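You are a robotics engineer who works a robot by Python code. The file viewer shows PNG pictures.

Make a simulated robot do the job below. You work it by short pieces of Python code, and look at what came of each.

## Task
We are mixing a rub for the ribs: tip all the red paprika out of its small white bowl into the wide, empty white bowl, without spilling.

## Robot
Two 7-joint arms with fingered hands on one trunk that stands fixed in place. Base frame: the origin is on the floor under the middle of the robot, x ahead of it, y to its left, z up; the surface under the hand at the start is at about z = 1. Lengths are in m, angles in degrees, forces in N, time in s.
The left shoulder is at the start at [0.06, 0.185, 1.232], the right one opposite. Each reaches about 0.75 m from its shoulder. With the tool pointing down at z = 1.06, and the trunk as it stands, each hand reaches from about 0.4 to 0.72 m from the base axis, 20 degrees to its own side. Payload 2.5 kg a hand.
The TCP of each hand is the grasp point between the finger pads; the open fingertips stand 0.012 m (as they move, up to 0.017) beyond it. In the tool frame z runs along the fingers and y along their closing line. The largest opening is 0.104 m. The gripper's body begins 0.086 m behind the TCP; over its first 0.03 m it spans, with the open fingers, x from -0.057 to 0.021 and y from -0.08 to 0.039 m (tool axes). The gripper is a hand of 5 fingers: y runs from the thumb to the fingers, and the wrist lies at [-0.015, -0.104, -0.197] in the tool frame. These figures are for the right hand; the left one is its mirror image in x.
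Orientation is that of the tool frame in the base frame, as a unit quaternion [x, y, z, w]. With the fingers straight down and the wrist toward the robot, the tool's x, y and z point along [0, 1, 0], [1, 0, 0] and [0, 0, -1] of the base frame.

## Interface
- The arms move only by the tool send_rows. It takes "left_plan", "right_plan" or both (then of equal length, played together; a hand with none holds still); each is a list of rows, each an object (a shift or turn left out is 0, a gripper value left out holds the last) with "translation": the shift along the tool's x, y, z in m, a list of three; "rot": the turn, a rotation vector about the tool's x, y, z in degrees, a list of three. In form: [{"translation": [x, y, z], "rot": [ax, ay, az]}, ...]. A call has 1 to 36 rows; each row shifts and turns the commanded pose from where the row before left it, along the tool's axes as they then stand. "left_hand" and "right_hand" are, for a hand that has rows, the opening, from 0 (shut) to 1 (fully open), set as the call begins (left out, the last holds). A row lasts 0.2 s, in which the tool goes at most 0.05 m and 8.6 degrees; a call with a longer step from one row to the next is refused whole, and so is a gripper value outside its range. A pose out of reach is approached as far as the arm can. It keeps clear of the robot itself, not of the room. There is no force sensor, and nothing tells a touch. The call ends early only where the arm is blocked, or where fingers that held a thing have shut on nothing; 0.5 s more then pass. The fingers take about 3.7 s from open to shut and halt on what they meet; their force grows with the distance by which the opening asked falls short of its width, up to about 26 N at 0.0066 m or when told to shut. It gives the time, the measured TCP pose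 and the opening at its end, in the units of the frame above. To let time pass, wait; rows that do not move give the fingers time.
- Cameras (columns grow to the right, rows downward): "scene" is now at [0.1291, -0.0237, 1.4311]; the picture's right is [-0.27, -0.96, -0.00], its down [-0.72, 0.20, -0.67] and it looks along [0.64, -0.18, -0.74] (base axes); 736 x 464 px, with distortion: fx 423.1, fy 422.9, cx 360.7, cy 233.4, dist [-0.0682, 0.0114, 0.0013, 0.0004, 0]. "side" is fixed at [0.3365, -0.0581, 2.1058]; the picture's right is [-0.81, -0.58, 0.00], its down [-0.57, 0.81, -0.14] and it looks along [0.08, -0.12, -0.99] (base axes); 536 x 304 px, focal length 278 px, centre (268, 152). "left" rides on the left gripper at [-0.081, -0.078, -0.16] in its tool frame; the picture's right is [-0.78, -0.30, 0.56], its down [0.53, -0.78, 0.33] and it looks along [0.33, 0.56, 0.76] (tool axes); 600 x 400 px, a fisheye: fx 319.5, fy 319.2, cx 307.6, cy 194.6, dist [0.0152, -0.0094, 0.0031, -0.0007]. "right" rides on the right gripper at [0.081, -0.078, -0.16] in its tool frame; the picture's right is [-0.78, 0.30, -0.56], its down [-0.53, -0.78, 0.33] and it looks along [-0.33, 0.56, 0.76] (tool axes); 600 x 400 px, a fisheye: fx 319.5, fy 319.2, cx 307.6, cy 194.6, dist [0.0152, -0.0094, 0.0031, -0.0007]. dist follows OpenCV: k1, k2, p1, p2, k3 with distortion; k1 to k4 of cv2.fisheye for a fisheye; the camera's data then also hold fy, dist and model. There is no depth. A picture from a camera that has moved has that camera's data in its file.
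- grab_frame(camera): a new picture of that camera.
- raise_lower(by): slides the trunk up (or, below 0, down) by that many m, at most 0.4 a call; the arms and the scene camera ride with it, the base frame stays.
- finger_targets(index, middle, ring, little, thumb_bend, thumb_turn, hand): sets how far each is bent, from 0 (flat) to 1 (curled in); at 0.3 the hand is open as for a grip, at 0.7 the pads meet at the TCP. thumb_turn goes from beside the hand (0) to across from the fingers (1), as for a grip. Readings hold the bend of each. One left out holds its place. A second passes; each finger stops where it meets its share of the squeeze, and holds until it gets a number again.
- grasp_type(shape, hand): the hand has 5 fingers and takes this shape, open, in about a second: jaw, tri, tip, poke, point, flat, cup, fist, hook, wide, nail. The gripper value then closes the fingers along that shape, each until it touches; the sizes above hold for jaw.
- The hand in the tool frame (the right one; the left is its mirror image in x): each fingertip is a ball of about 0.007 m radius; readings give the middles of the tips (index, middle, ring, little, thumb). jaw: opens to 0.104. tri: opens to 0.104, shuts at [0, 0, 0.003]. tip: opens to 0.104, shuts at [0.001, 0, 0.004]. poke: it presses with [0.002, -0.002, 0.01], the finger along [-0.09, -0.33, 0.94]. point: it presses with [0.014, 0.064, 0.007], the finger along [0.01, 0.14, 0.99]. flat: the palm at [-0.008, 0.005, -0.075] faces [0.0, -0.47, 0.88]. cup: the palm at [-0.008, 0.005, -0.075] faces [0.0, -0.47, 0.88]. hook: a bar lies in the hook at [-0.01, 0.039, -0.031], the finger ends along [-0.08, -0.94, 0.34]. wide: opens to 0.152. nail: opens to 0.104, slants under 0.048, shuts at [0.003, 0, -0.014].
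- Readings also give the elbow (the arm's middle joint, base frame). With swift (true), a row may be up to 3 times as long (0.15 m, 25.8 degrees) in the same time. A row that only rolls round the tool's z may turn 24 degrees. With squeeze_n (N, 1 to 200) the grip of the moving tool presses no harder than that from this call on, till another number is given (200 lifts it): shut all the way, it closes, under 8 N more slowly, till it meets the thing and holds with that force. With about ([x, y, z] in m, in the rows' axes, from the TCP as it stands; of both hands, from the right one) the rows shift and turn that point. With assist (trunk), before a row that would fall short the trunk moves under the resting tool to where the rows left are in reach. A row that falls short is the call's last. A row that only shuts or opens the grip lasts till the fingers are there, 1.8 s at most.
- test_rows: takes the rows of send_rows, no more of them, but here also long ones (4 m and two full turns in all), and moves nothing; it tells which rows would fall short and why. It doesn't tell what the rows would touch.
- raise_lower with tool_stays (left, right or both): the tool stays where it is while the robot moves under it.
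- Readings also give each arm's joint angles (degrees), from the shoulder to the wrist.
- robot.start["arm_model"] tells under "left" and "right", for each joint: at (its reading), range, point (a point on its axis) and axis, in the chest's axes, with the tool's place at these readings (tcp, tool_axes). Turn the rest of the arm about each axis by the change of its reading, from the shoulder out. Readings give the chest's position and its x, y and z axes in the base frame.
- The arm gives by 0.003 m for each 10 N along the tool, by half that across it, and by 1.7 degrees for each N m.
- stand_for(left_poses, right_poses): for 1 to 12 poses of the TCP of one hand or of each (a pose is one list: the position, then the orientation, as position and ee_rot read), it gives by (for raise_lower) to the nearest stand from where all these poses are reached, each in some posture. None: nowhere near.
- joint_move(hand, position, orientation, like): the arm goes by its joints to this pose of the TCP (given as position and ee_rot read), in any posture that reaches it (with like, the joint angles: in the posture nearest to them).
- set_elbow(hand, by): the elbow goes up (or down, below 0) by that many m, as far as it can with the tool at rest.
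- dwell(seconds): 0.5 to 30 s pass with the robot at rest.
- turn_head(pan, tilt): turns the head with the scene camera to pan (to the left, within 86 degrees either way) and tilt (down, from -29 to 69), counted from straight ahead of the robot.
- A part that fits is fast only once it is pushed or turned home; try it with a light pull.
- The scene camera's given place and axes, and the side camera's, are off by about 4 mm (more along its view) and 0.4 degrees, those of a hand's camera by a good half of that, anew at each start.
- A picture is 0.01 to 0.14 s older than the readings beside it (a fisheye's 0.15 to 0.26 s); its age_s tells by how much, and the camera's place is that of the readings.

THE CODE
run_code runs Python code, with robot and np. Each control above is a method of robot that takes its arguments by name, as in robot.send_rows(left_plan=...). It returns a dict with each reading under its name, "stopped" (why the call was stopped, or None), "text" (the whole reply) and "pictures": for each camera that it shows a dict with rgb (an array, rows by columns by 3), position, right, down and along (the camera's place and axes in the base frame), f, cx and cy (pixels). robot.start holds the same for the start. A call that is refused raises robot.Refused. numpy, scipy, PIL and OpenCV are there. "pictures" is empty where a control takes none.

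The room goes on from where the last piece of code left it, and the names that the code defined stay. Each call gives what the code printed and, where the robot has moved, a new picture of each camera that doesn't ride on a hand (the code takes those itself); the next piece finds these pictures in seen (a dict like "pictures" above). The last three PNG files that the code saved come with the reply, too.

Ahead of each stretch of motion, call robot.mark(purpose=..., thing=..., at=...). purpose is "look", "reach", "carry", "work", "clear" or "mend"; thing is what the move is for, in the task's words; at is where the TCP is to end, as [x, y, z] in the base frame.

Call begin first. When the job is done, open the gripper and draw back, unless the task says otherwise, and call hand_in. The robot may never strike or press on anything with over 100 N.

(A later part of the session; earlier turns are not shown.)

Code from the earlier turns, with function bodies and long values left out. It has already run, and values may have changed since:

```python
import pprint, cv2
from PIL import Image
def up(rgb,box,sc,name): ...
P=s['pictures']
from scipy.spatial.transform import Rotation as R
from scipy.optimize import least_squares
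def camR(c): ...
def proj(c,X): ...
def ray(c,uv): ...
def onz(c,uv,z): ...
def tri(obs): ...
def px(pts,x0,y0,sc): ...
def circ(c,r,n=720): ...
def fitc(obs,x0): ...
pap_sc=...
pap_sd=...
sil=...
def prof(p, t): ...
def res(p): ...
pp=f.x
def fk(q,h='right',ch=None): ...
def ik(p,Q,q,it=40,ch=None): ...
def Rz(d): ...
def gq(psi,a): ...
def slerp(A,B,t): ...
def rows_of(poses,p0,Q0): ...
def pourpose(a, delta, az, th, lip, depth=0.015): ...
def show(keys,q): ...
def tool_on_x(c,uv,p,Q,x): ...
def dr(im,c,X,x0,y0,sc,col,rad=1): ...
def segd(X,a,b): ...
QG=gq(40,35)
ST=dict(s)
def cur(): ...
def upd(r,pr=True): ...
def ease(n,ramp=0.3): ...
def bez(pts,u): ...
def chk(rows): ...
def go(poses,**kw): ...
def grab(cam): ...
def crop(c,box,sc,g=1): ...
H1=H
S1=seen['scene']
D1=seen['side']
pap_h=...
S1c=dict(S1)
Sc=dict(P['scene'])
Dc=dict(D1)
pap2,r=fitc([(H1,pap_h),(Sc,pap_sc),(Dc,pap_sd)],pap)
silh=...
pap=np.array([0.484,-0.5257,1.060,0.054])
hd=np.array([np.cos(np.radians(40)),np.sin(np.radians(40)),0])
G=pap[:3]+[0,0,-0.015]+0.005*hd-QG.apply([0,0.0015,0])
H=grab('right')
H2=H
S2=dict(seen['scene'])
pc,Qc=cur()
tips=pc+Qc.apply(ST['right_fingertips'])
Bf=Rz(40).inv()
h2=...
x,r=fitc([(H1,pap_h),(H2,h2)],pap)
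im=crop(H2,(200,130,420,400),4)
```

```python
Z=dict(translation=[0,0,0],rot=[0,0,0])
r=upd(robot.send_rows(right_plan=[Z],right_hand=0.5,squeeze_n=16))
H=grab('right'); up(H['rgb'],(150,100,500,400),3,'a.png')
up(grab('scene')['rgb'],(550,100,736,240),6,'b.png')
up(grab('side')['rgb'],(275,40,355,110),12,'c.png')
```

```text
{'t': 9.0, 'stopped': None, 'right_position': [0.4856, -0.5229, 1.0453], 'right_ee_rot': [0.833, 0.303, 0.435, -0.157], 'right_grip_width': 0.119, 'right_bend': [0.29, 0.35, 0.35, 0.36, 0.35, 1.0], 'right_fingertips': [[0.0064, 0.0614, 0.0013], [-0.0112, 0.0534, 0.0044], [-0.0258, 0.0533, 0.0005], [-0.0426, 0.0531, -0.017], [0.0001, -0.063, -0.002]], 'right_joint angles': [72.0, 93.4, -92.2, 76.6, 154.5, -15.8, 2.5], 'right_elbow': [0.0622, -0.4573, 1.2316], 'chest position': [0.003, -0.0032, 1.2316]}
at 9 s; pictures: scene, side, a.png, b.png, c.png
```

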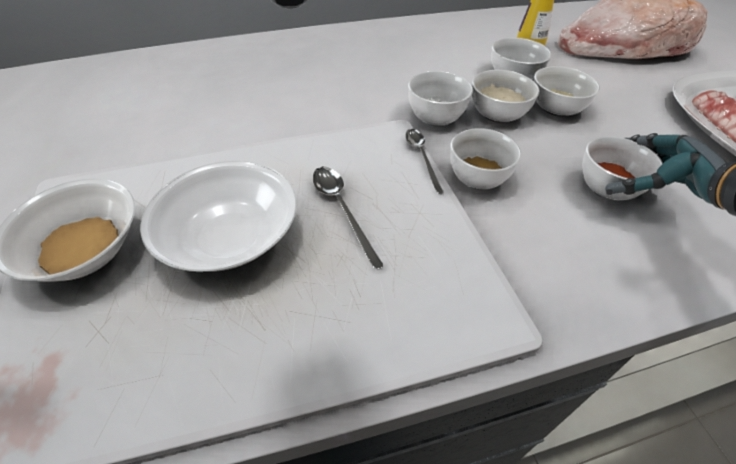

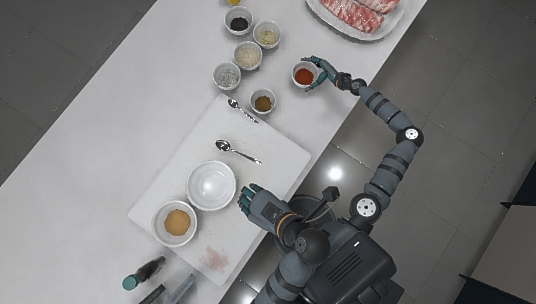

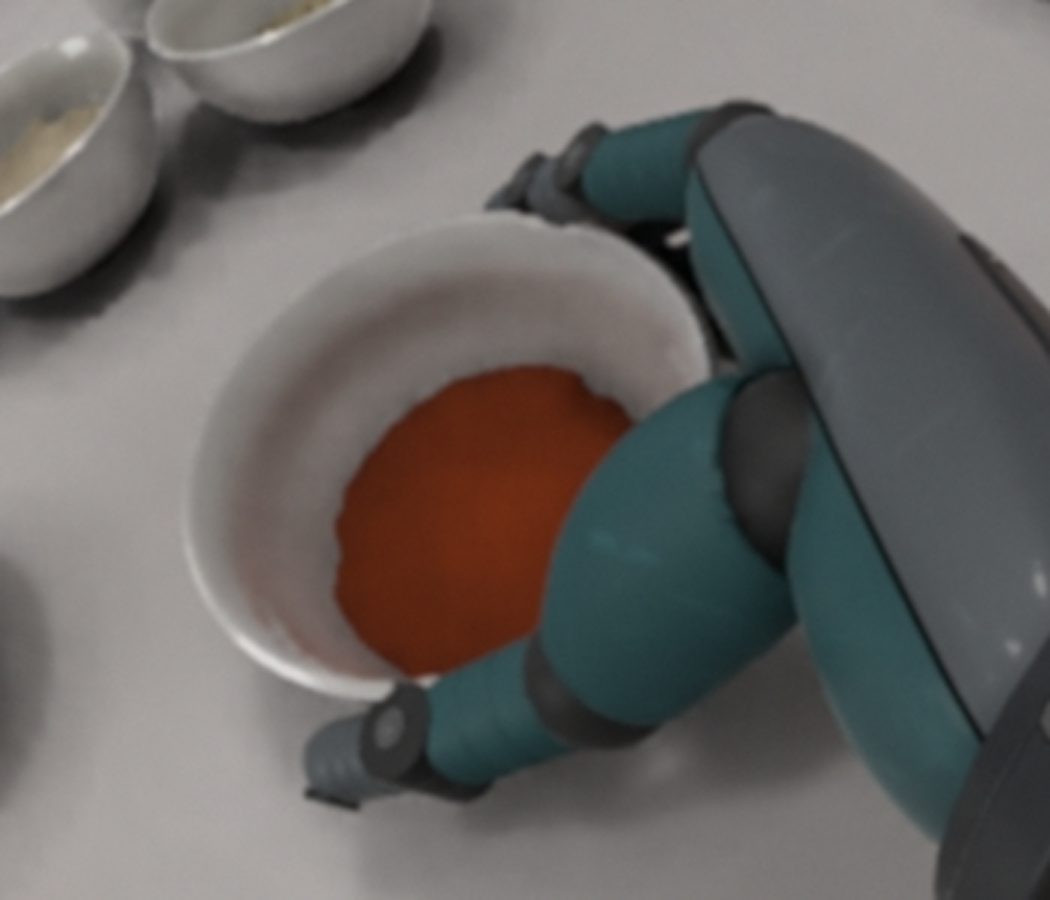

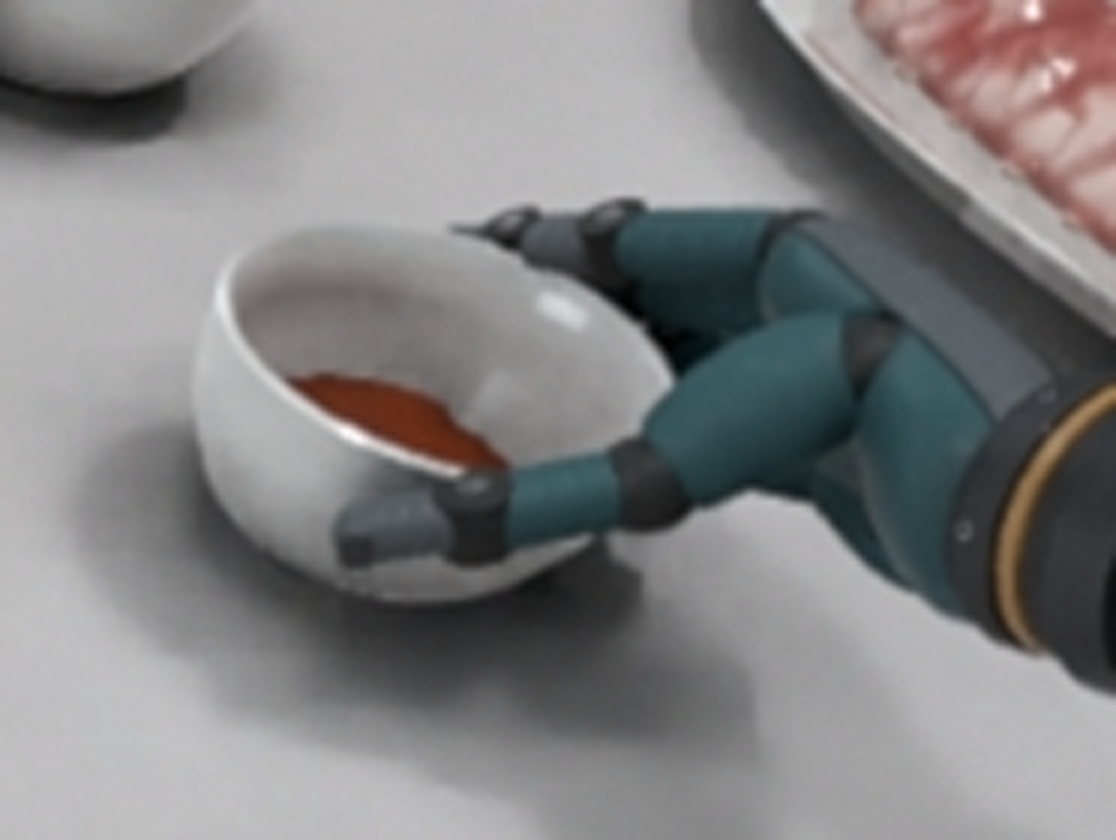

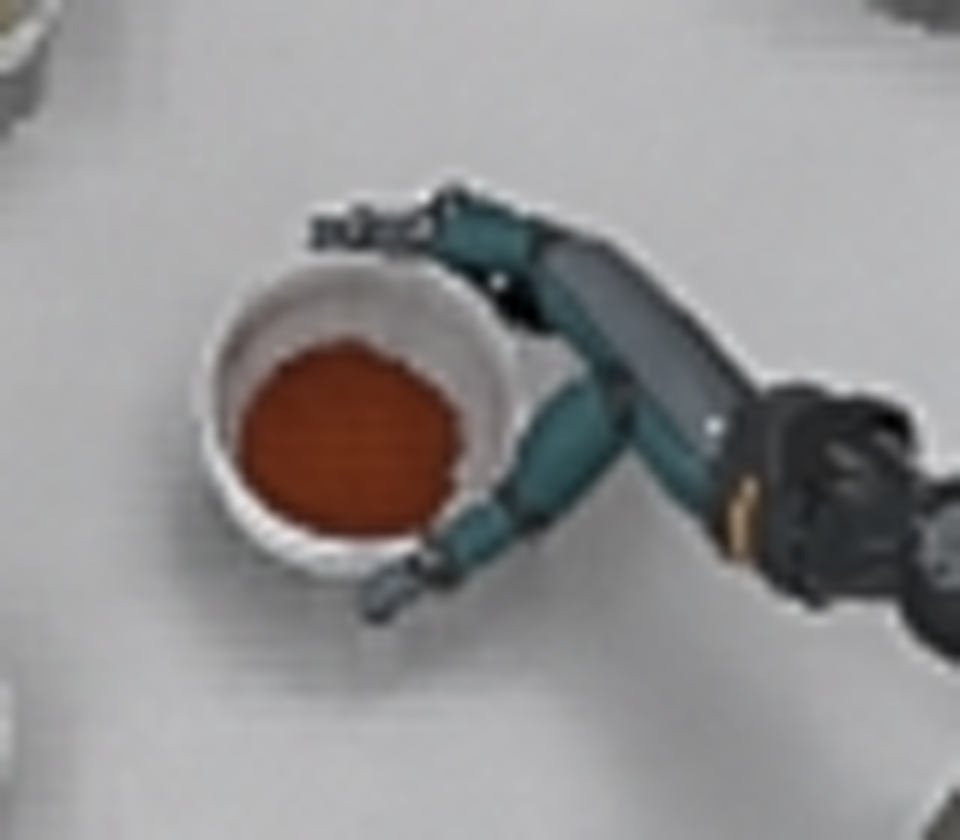

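```python
r=robot.grab_frame(camera='right');print(r['text']); H3=r['pictures']['right']
S3=dict(grab('scene'));S3['cx']-=2.5;S3['cy']-=0.3
h3=px([(183,510),(200,425),(250,335),(330,268),(410,228),(500,211),(590,228),(660,268),(705,340),(192,575),(228,637),(290,680),(360,698)],150,100,3)
s3=px([(213,295),(240,250),(320,223),(420,229),(520,258),(610,308),(670,370),(235,355),(290,410),(360,448),(430,474)],550,100,6)
x,rr=fitc([(H3,h3),(S3,s3)],pap);print(x,rr); b3=x
pc,Qc=cur(); tips=pc+Qc.apply(r.get('right_fingertips',ST['right_fingertips']))
b=Bf.apply(tips-x[:3]);print(b.round(4),np.hypot(b[:,0],b[:,1]).round(4), (np.hypot(b[:,0],b[:,1])-0.007-prof(pp,-b[:,2])).round(4))
Image.fromarray(crop(H3,(290,120,410,230),9,0.6)).save('a.png')
Image.fromarray(crop(H3,(230,290,350,380),9,0.6)).save('b.png')
```

```text
taken
[ 0.48754052 -0.52226542  1.06127296  0.05488398] [ 0.1 -0.3  0.8  0.2  0.8  1.2  0.1  0.7 -0.1  0.8  1.   0.  -0.9 -0.8
 -2.1 -2.3 -2.2 -1.7 -1.2 -0.4 -0.1  0.2 -0.2 -0.2]
[[ 0.0027 -0.0606 -0.0113]
 [-0.0048 -0.0527 -0.0276]
 [-0.0163 -0.0526 -0.0373]
 [-0.0403 -0.0523 -0.0411]
 [-0.0034  0.0638 -0.0149]] [0.0607 0.0529 0.055  0.066  0.0639] [ 0.0014 -0.0035  0.0016  0.0145  0.0051]
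at 9 s; pictures: a.png, b.png
```

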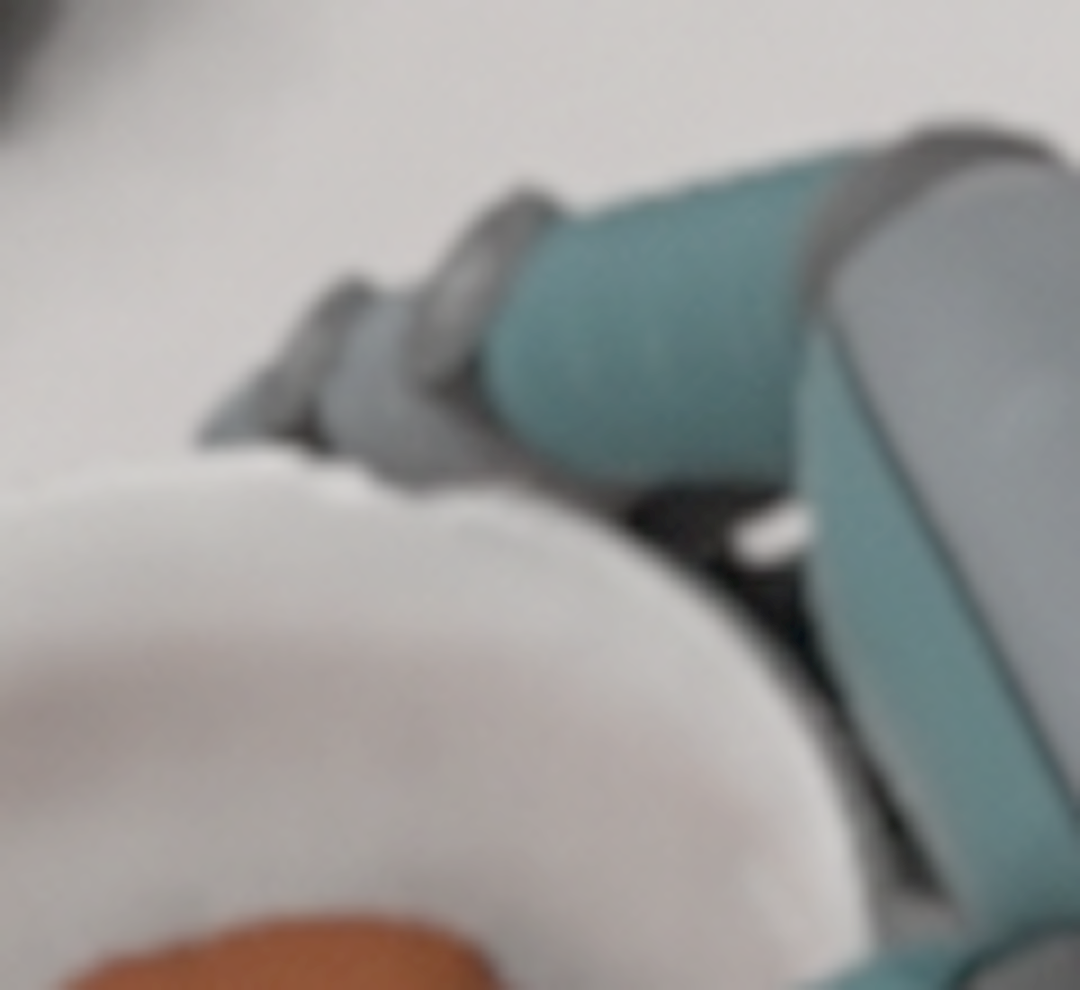

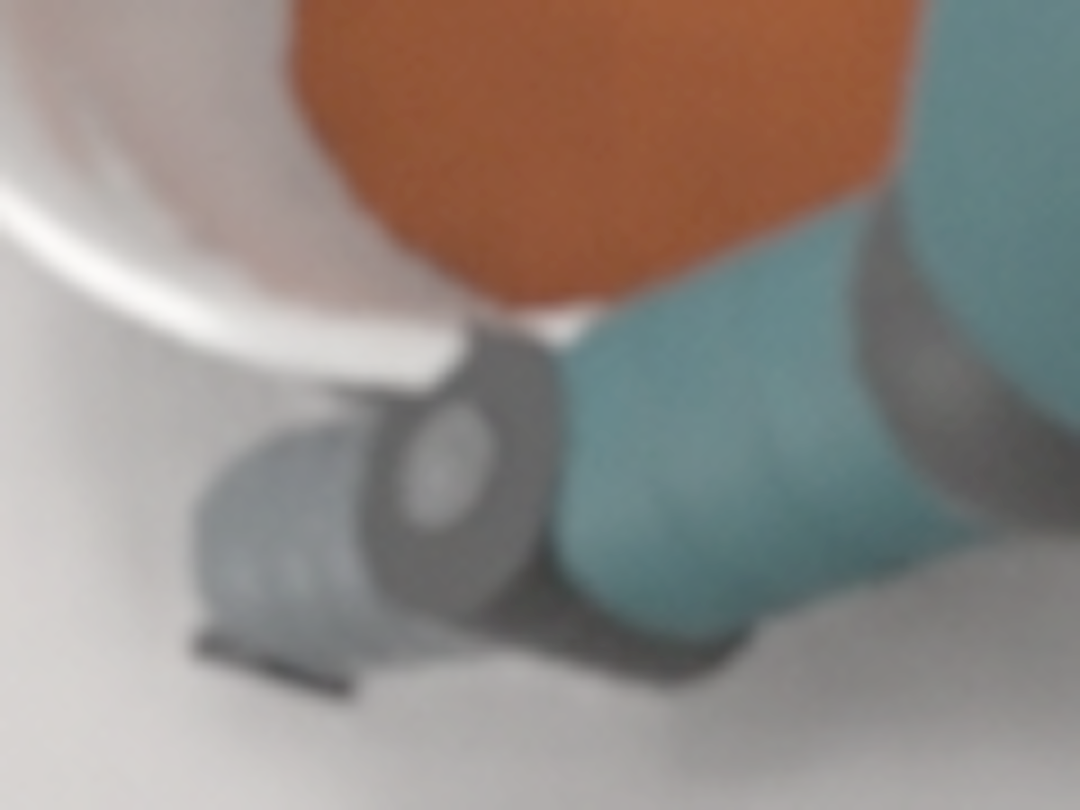

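```python
pG,QGm=cur()
robot.mark(purpose='carry',thing='small white bowl of red paprika',at=[float(v) for v in (pG+[0,0,0.015]).round(3)])
r=go([(pG+np.array([0,0,0.015])*u,QGm) for u in ease(4,0.45)])
H4=grab('right'); up(H4['rgb'],(150,100,500,400),3,'a.png')
up(grab('scene')['rgb'],(550,100,736,240),6,'b.png')
def cmp(A,B,name):
    a=cv2.cvtColor(crop(A,(150,100,500,400),3),cv2.COLOR_RGB2GRAY).astype(float);b=cv2.cvtColor(crop(B,(150,100,500,400),3),cv2.COLOR_RGB2GRAY).astype(float)
    b*=a.mean()/b.mean(); Image.fromarray(np.clip(np.dstack([a,b,b])*1.2,0,255).astype(np.uint8)).save(name)
cmp(H3,H4,'c.png')
```

```text
max step 0.0052 0.0 4
{'t': 10.2, 'stopped': None, 'right_position': [0.4865, -0.5216, 1.06], 'right_ee_rot': [0.834, 0.303, 0.434, -0.158], 'right_grip_width': 0.1199, 'right_bend': [0.32, 0.35, 0.35, 0.36, 0.3, 1.0], 'right_fingertips': [[0.0072, 0.0597, 0.0022], [-0.0109, 0.0523, 0.0039], [-0.0258, 0.0533, 0.0005], [-0.0426, 0.0531, -0.017], [-0.0017, -0.0665, -0.003]], 'right_joint angles': [70.9, 94.7, -88.1, 77.9, 144.7, -17.4, 12.1], 'right_elbow': [0.0575, -0.4585, 1.2348], 'chest position': [0.0032, -0.0021, 1.2301]}
at 10 s; pictures: scene, side, a.png, b.png, c.png
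```

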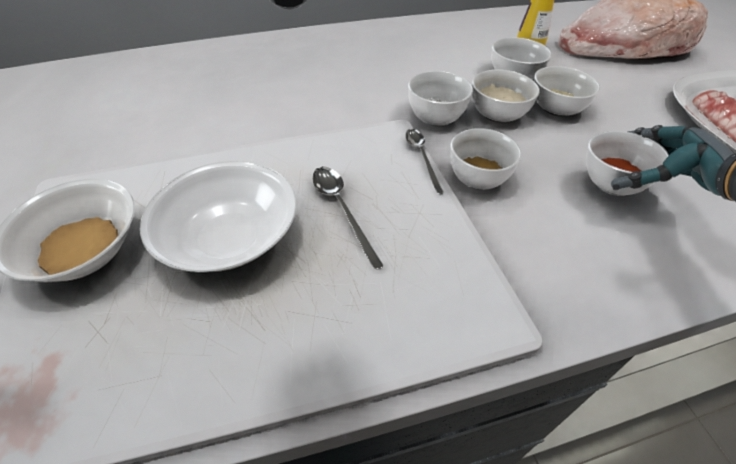

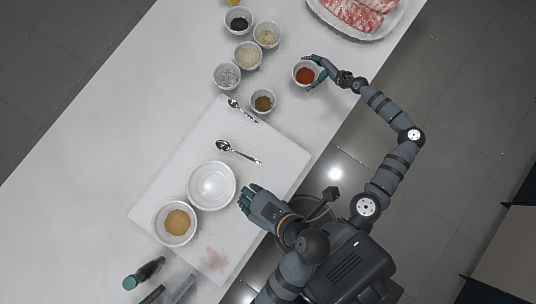

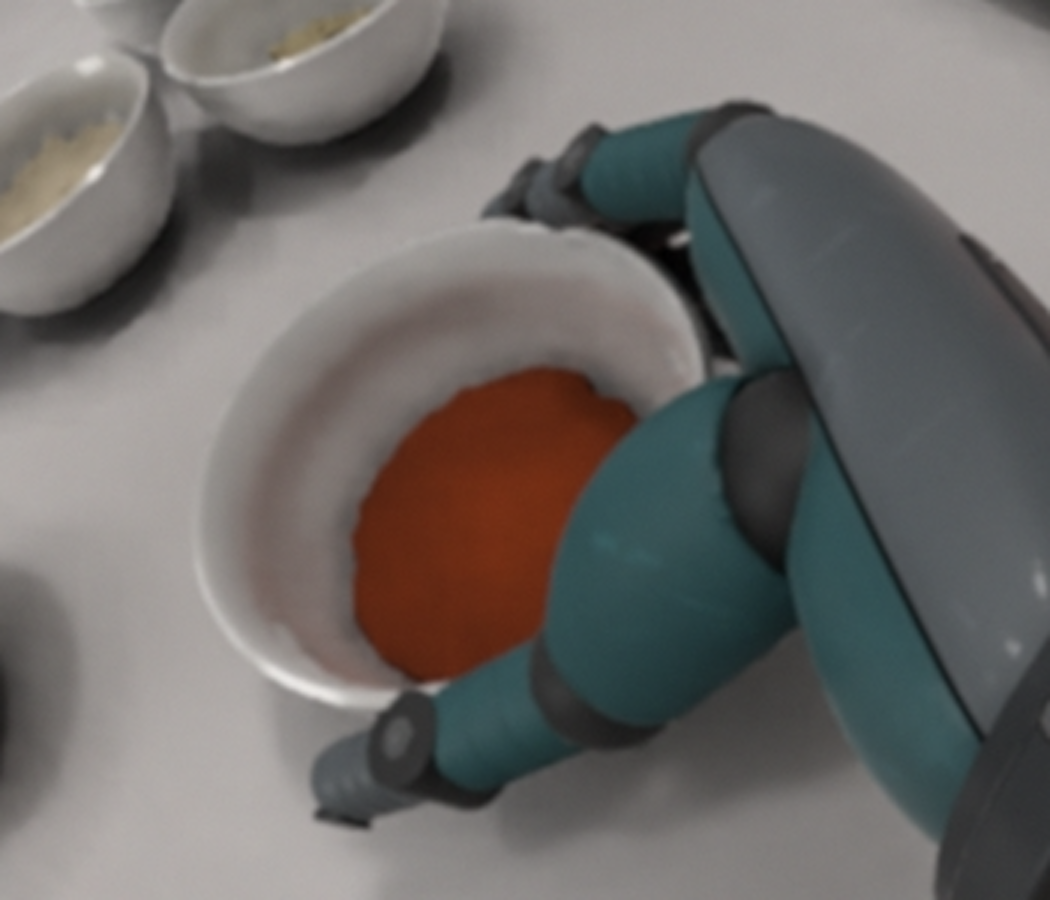

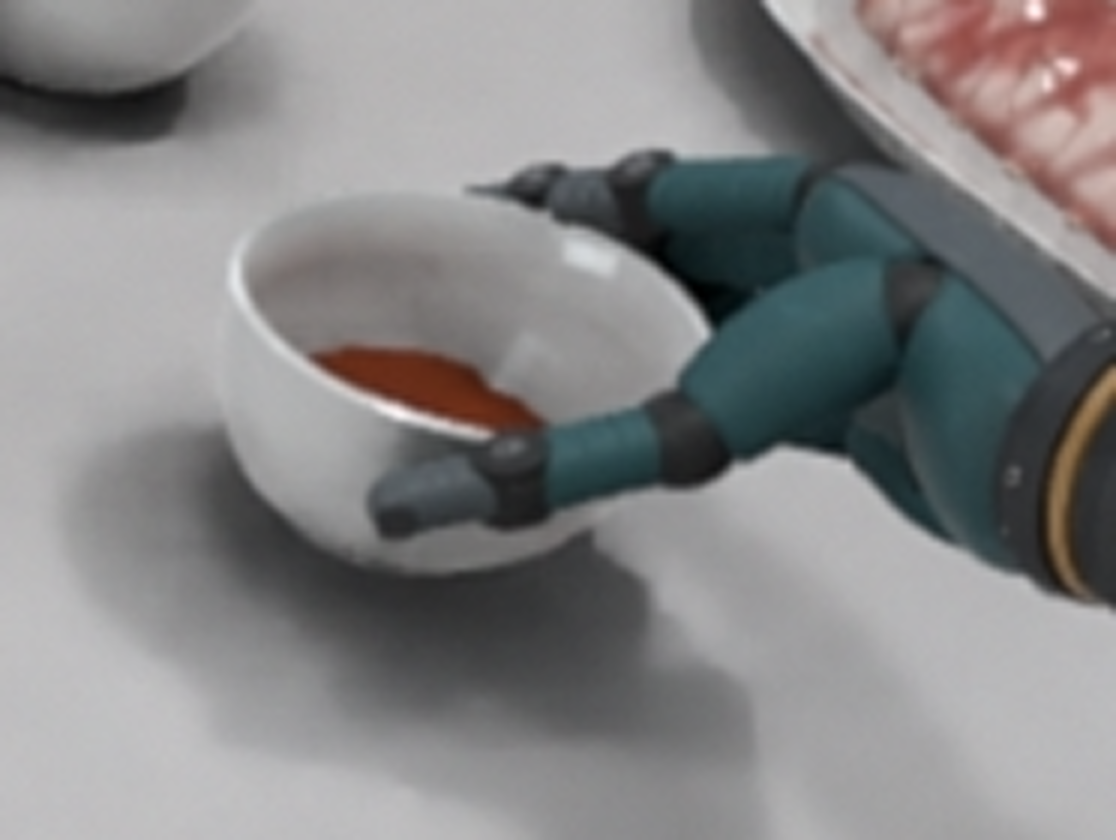

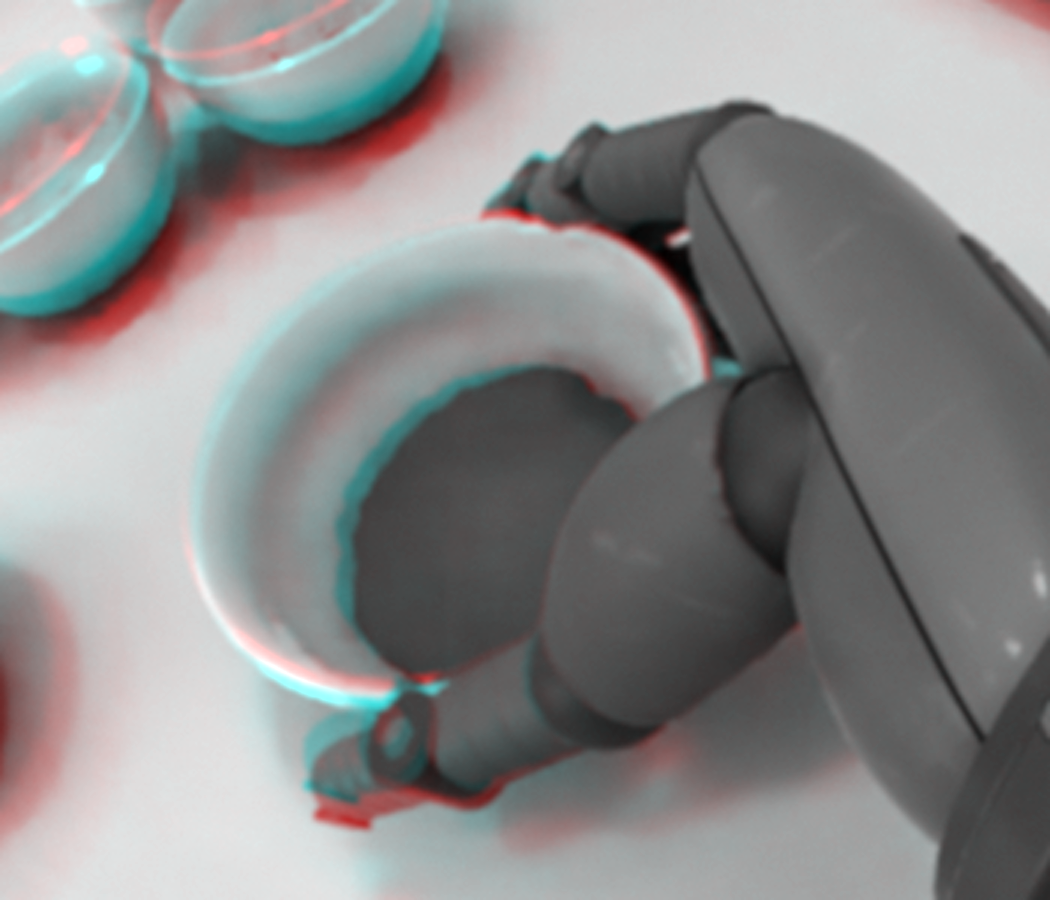

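```python
S4=dict(grab('scene'));S4['cx']-=2.5;S4['cy']-=0.3
H4b=grab('right')
def circ3(p,r=0.0545,n=720):
    return p[:3]+(Rz(40)*R.from_rotvec([p[3],p[4],0],degrees=True)).apply(circ([0,0,0],r,n))
def fit5(obs,x0,Bm=None,r=0.0545):
    Bm=Rz(40) if Bm is None else Bm
    def res(p):
        Rb=Bm*R.from_rotvec([p[3],p[4],0],degrees=True); n=Rb.apply([0,0,1]); o=[]
        for c,uv in obs:
            d=ray(c,uv); t=((p[:3]-c['position'])@n)/(d@n); X=c['position']+d*t[:,None]; v=X-p[:3]; L=np.linalg.norm(v,axis=1)
            Y=p[:3]+v/L[:,None]*r; T=np.cross(n,v/L[:,None]); a=proj(c,Y); tt=proj(c,Y+1e-4*T)-a; tt/=np.linalg.norm(tt,axis=1)[:,None]
            e=uv-a; o+=list(e[:,0]*tt[:,1]-e[:,1]*tt[:,0])
        return np.array(o)
    f=least_squares(res,x0,x_scale=[.001,.001,.001,1,1]); return f.x,f.fun
h4=px([(195,520),(212,435),(260,350),(335,280),(415,238),(500,219),(590,230),(660,271),(703,343),(205,585),(243,648),(305,692),(370,708)],150,100,3)
s4=px([(227,275),(255,228),(335,194),(440,193),(550,218),(640,260),(705,322),(250,330),(310,380),(390,416),(470,436)],550,100,6)
for nm,obs in (('free',[(H2,h2),(Sc,pap_sc)]),('closed',[(H3,h3),(S3,s3)]),('lifted',[(H4,h4),(S4,s4)])):
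    x,e=fit5(obs,np.r_[pap[:3],0,0]);print(nm,x.round(4),e.std().round(2))
cmp(H4,H4b,'c.png')
Image.fromarray(crop(H4b,(290,120,410,230),9,0.6)).save('a.png')
Image.fromarray(crop(H4b,(230,290,350,380),9,0.6)).save('b.png')
```

```text
free [ 0.4838 -0.5269  1.0603 -0.505  -0.0059] 0.87
closed [ 0.487  -0.5222  1.0618  0.0803 -0.2188] 1.08
lifted [ 0.4862 -0.5203  1.0741 -0.2304  3.4545] 1.02
at 10 s; pictures: c.png, a.png, b.png
```

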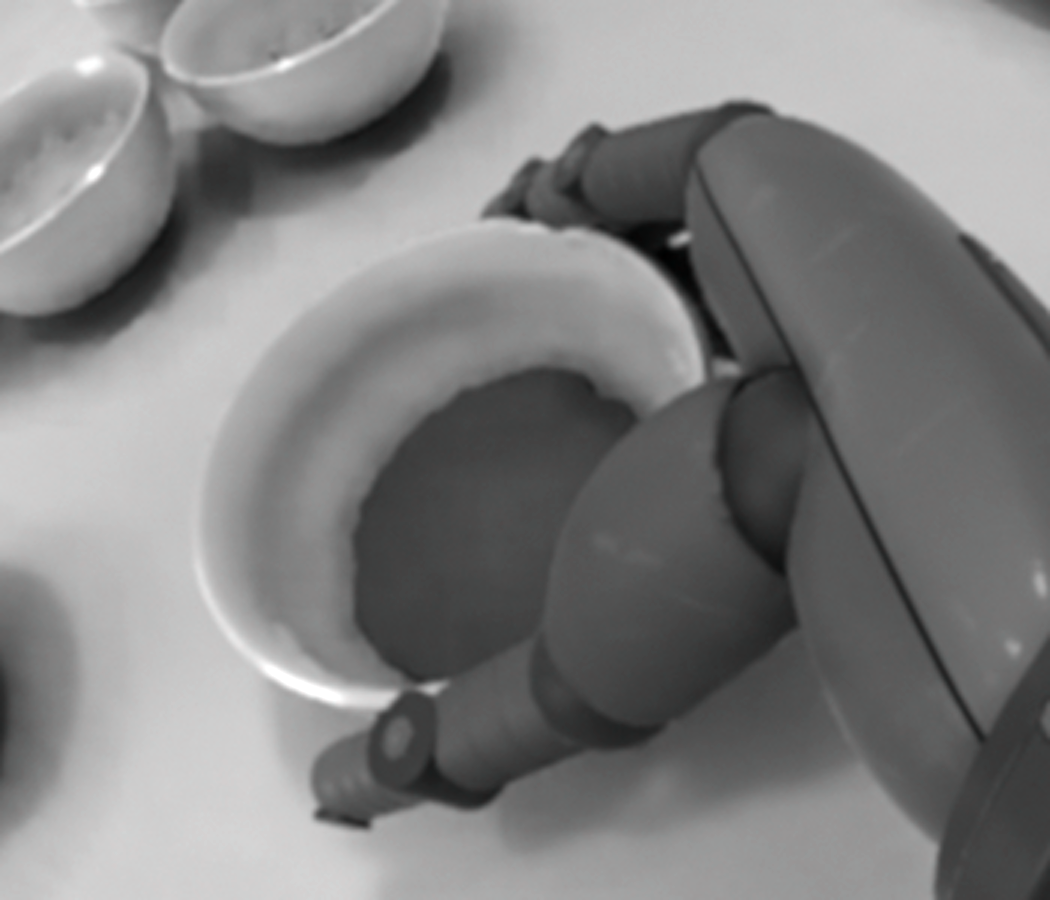

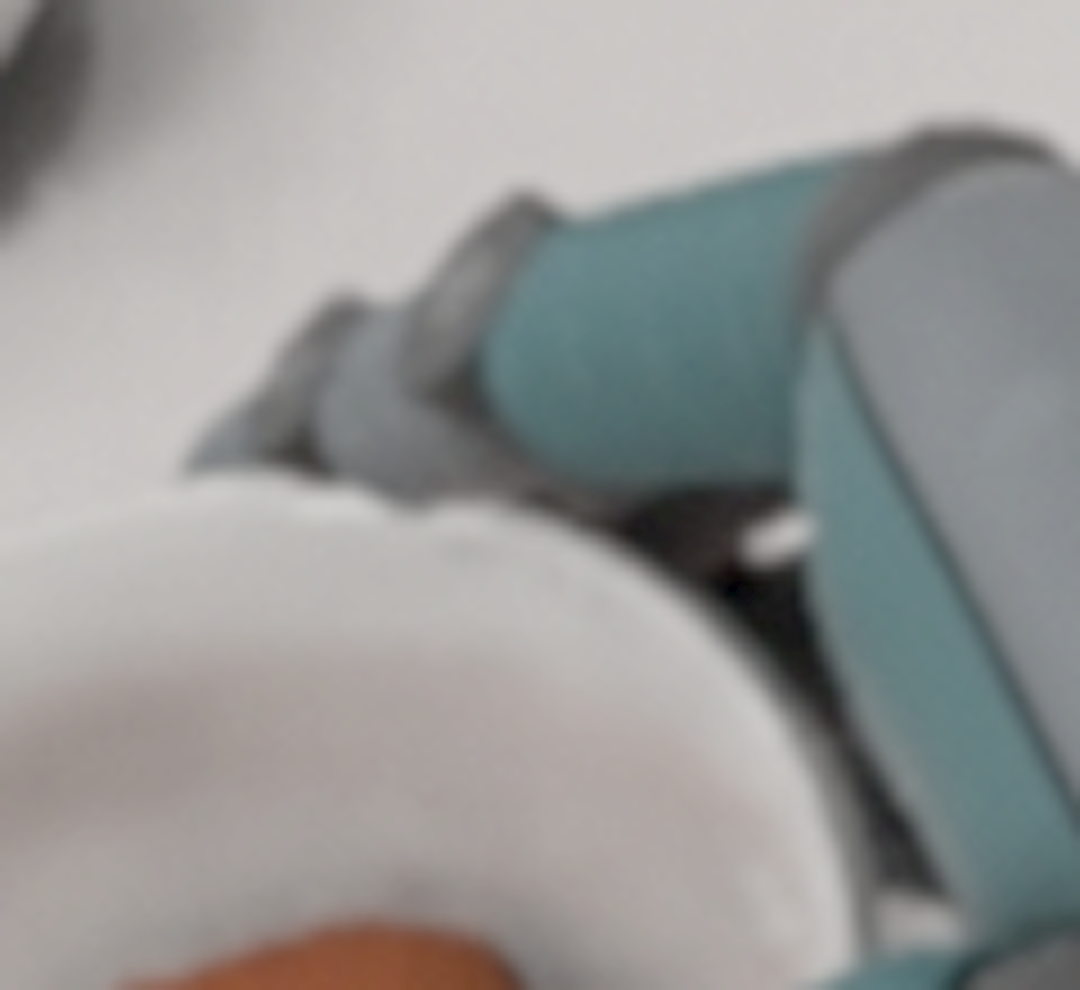

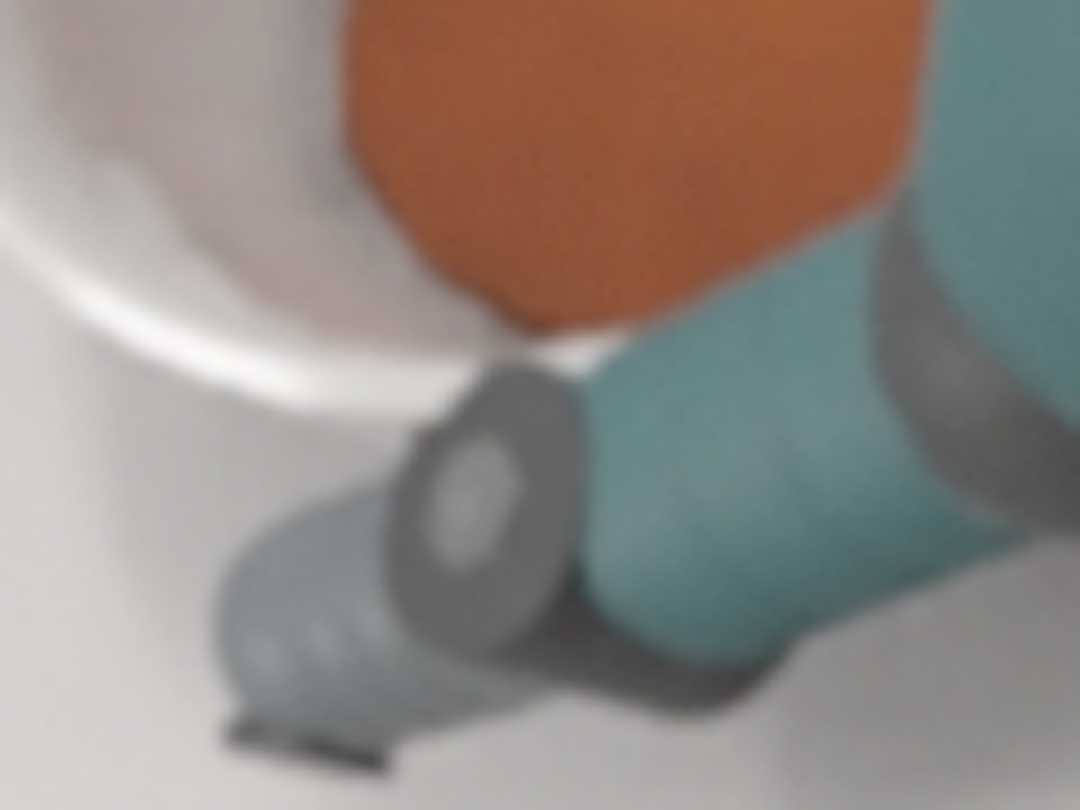

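```python
r=upd(robot.send_rows(right_plan=[Z],right_hand=0.0,squeeze_n=26))
H5=grab('right'); up(H5['rgb'],(150,100,500,400),3,'a.png')
up(grab('scene')['rgb'],(550,100,736,240),6,'b.png')
cmp(H4,H5,'c.png')
```

```text
{'t': 10.9, 'stopped': None, 'right_position': [0.4865, -0.5217, 1.06], 'right_ee_rot': [0.834, 0.303, 0.434, -0.158], 'right_grip_width': 0.0951, 'right_bend': [0.31, 0.35, 0.35, 0.36, 0.36, 1.0], 'right_fingertips': [[0.0057, 0.0589, 0.0024], [-0.0105, 0.0529, 0.0042], [-0.0258, 0.0533, 0.0005], [-0.0426, 0.0531, -0.017], [0.0022, -0.0577, -0.0007]], 'right_joint angles': [71.0, 94.7, -88.2, 77.9, 144.8, -17.4, 12.0], 'right_elbow': [0.0575, -0.4585, 1.2348], 'chest position': [0.0032, -0.0022, 1.2301]}
at 11 s; pictures: scene, side, a.png, b.png, c.png
```

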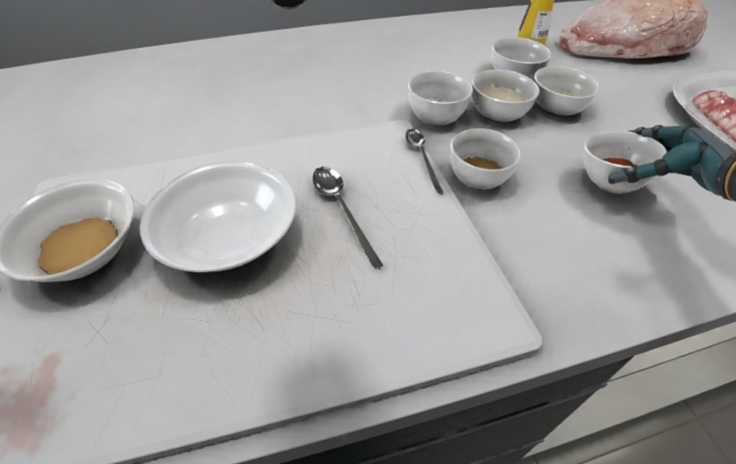

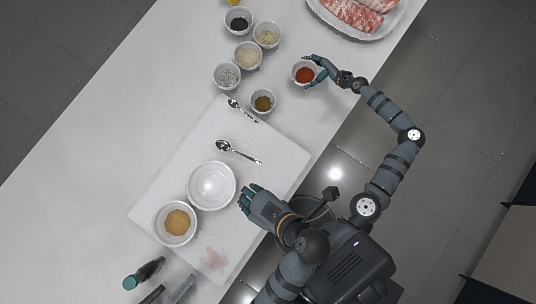

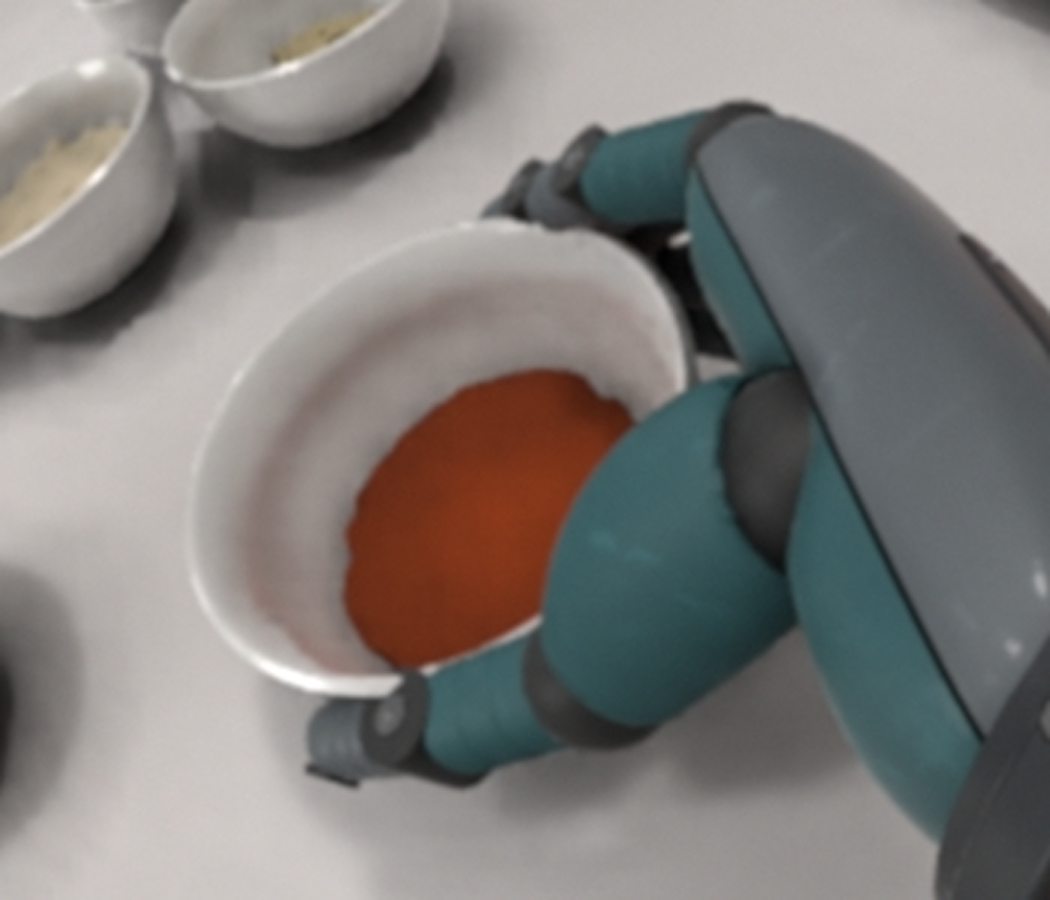

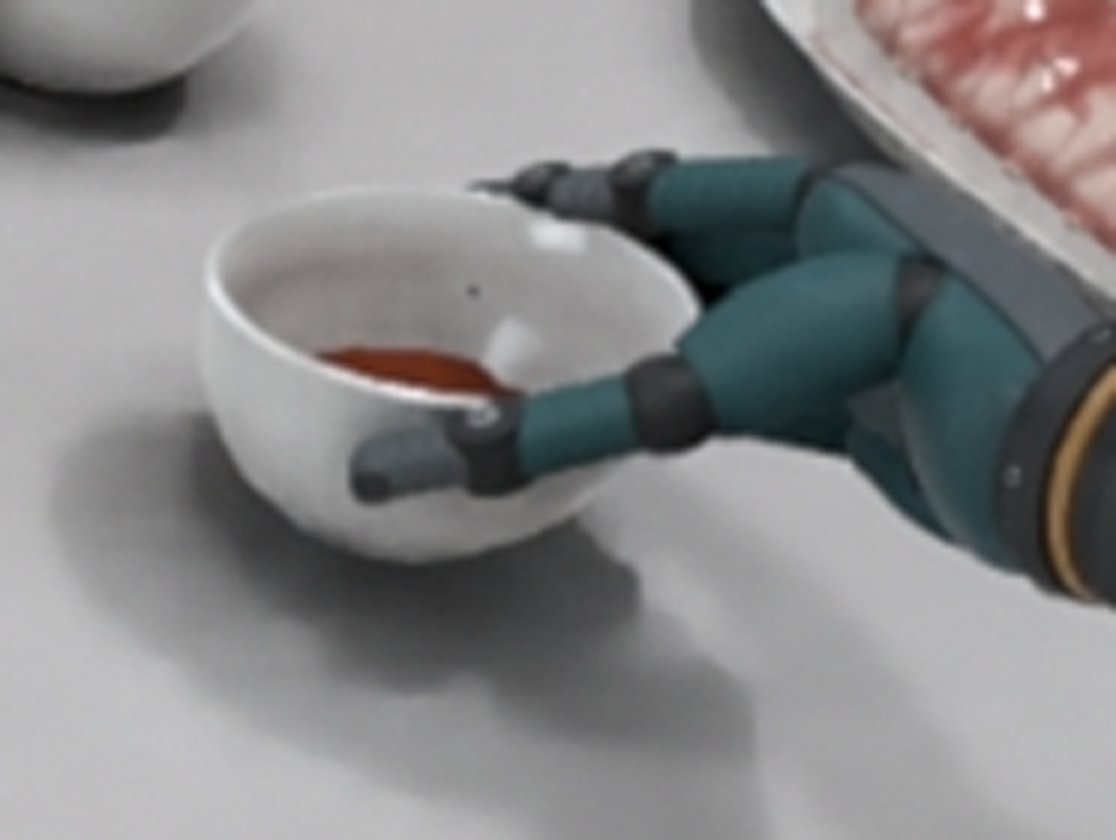

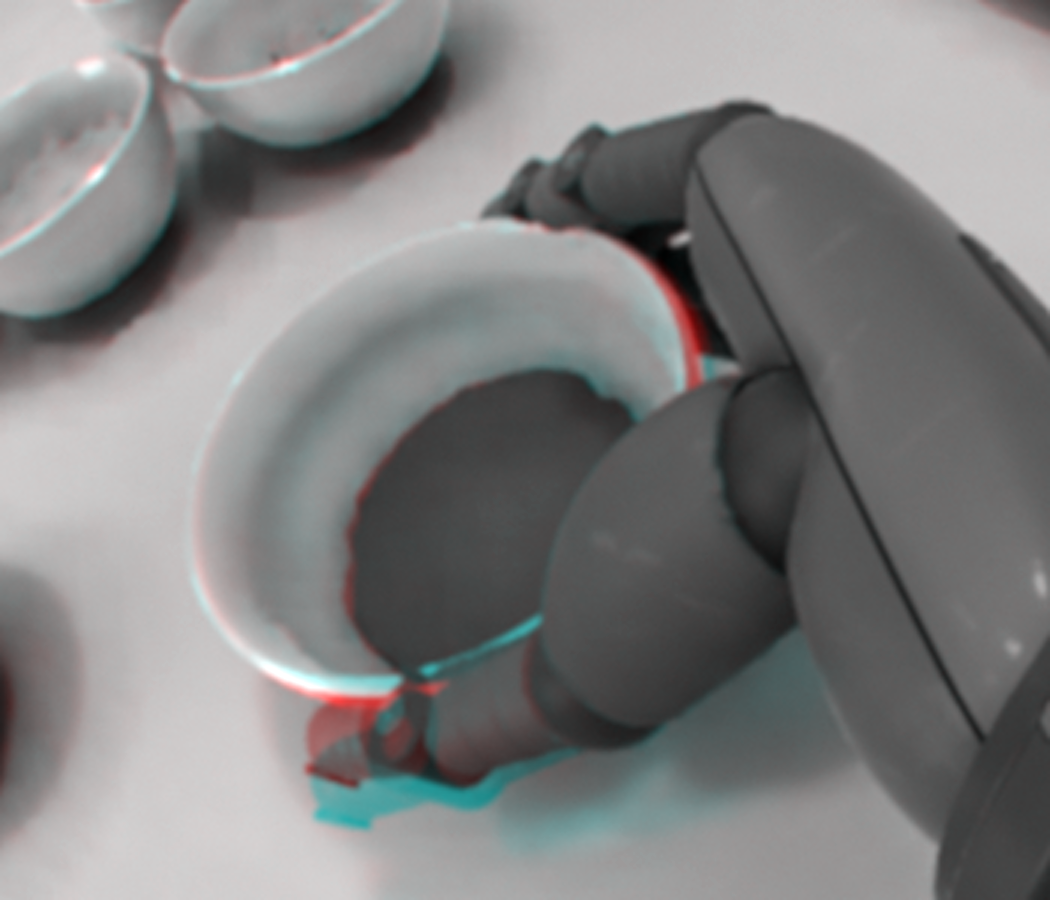

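```python
def scene():
    S=dict(grab('scene'));S['cx']-=2.5;S['cy']-=0.3;return S
S5=scene(); H5b=grab('right')
h5=px([(190,520),(207,430),(258,345),(335,280),(415,238),(500,220),(590,231),(655,272),(690,345),(200,590),(240,650),(300,686),(360,697)],150,100,3)
s5=px([(204,275),(230,230),(300,196),(400,186),(520,200),(620,232),(695,300),(225,325),(290,368),(370,394),(440,407)],550,100,6)
x,e=fit5([(H5,h5),(S5,s5)],np.r_[pap[:3],0,0]);print(x.round(4),e.std().round(2))
pc,Qc=cur()
Rb=Rz(40)*R.from_rotvec([x[3],x[4],0],degrees=True)
cT=Qc.inv().apply(x[:3]-pc); RT=Qc.inv()*Rb; print(cT)
b=Rb.inv().apply(pc+Qc.apply(ST['right_fingertips'])-x[:3]);print(b.round(4),(np.hypot(b[:,0],b[:,1])-0.007-prof(pp,-b[:,2])).round(4))
cmp(H5,H5b,'c.png')
up(grab('side')['rgb'],(275,40,355,110),12,'a.png')
im=crop(S5,(550,100,736,240),6);dr(im,S5,circ3(x,n=80),550,100,6,(0,255,0),2);Image.fromarray(im).save('b.png')
```

```text
[ 0.4891 -0.5188  1.0753  1.1169  6.8583] 1.01
[ 0.01478088 -0.00058711 -0.00562309]
[[ 0.0027 -0.0597 -0.0107]
 [-0.0034 -0.054  -0.0259]
 [-0.0139 -0.0546 -0.0377]
 [-0.0372 -0.0545 -0.0442]
 [-0.0015  0.0569 -0.0145]] [ 0.0004 -0.0027  0.0031  0.0164 -0.0019]
at 12 s; pictures: c.png, a.png, b.png
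```

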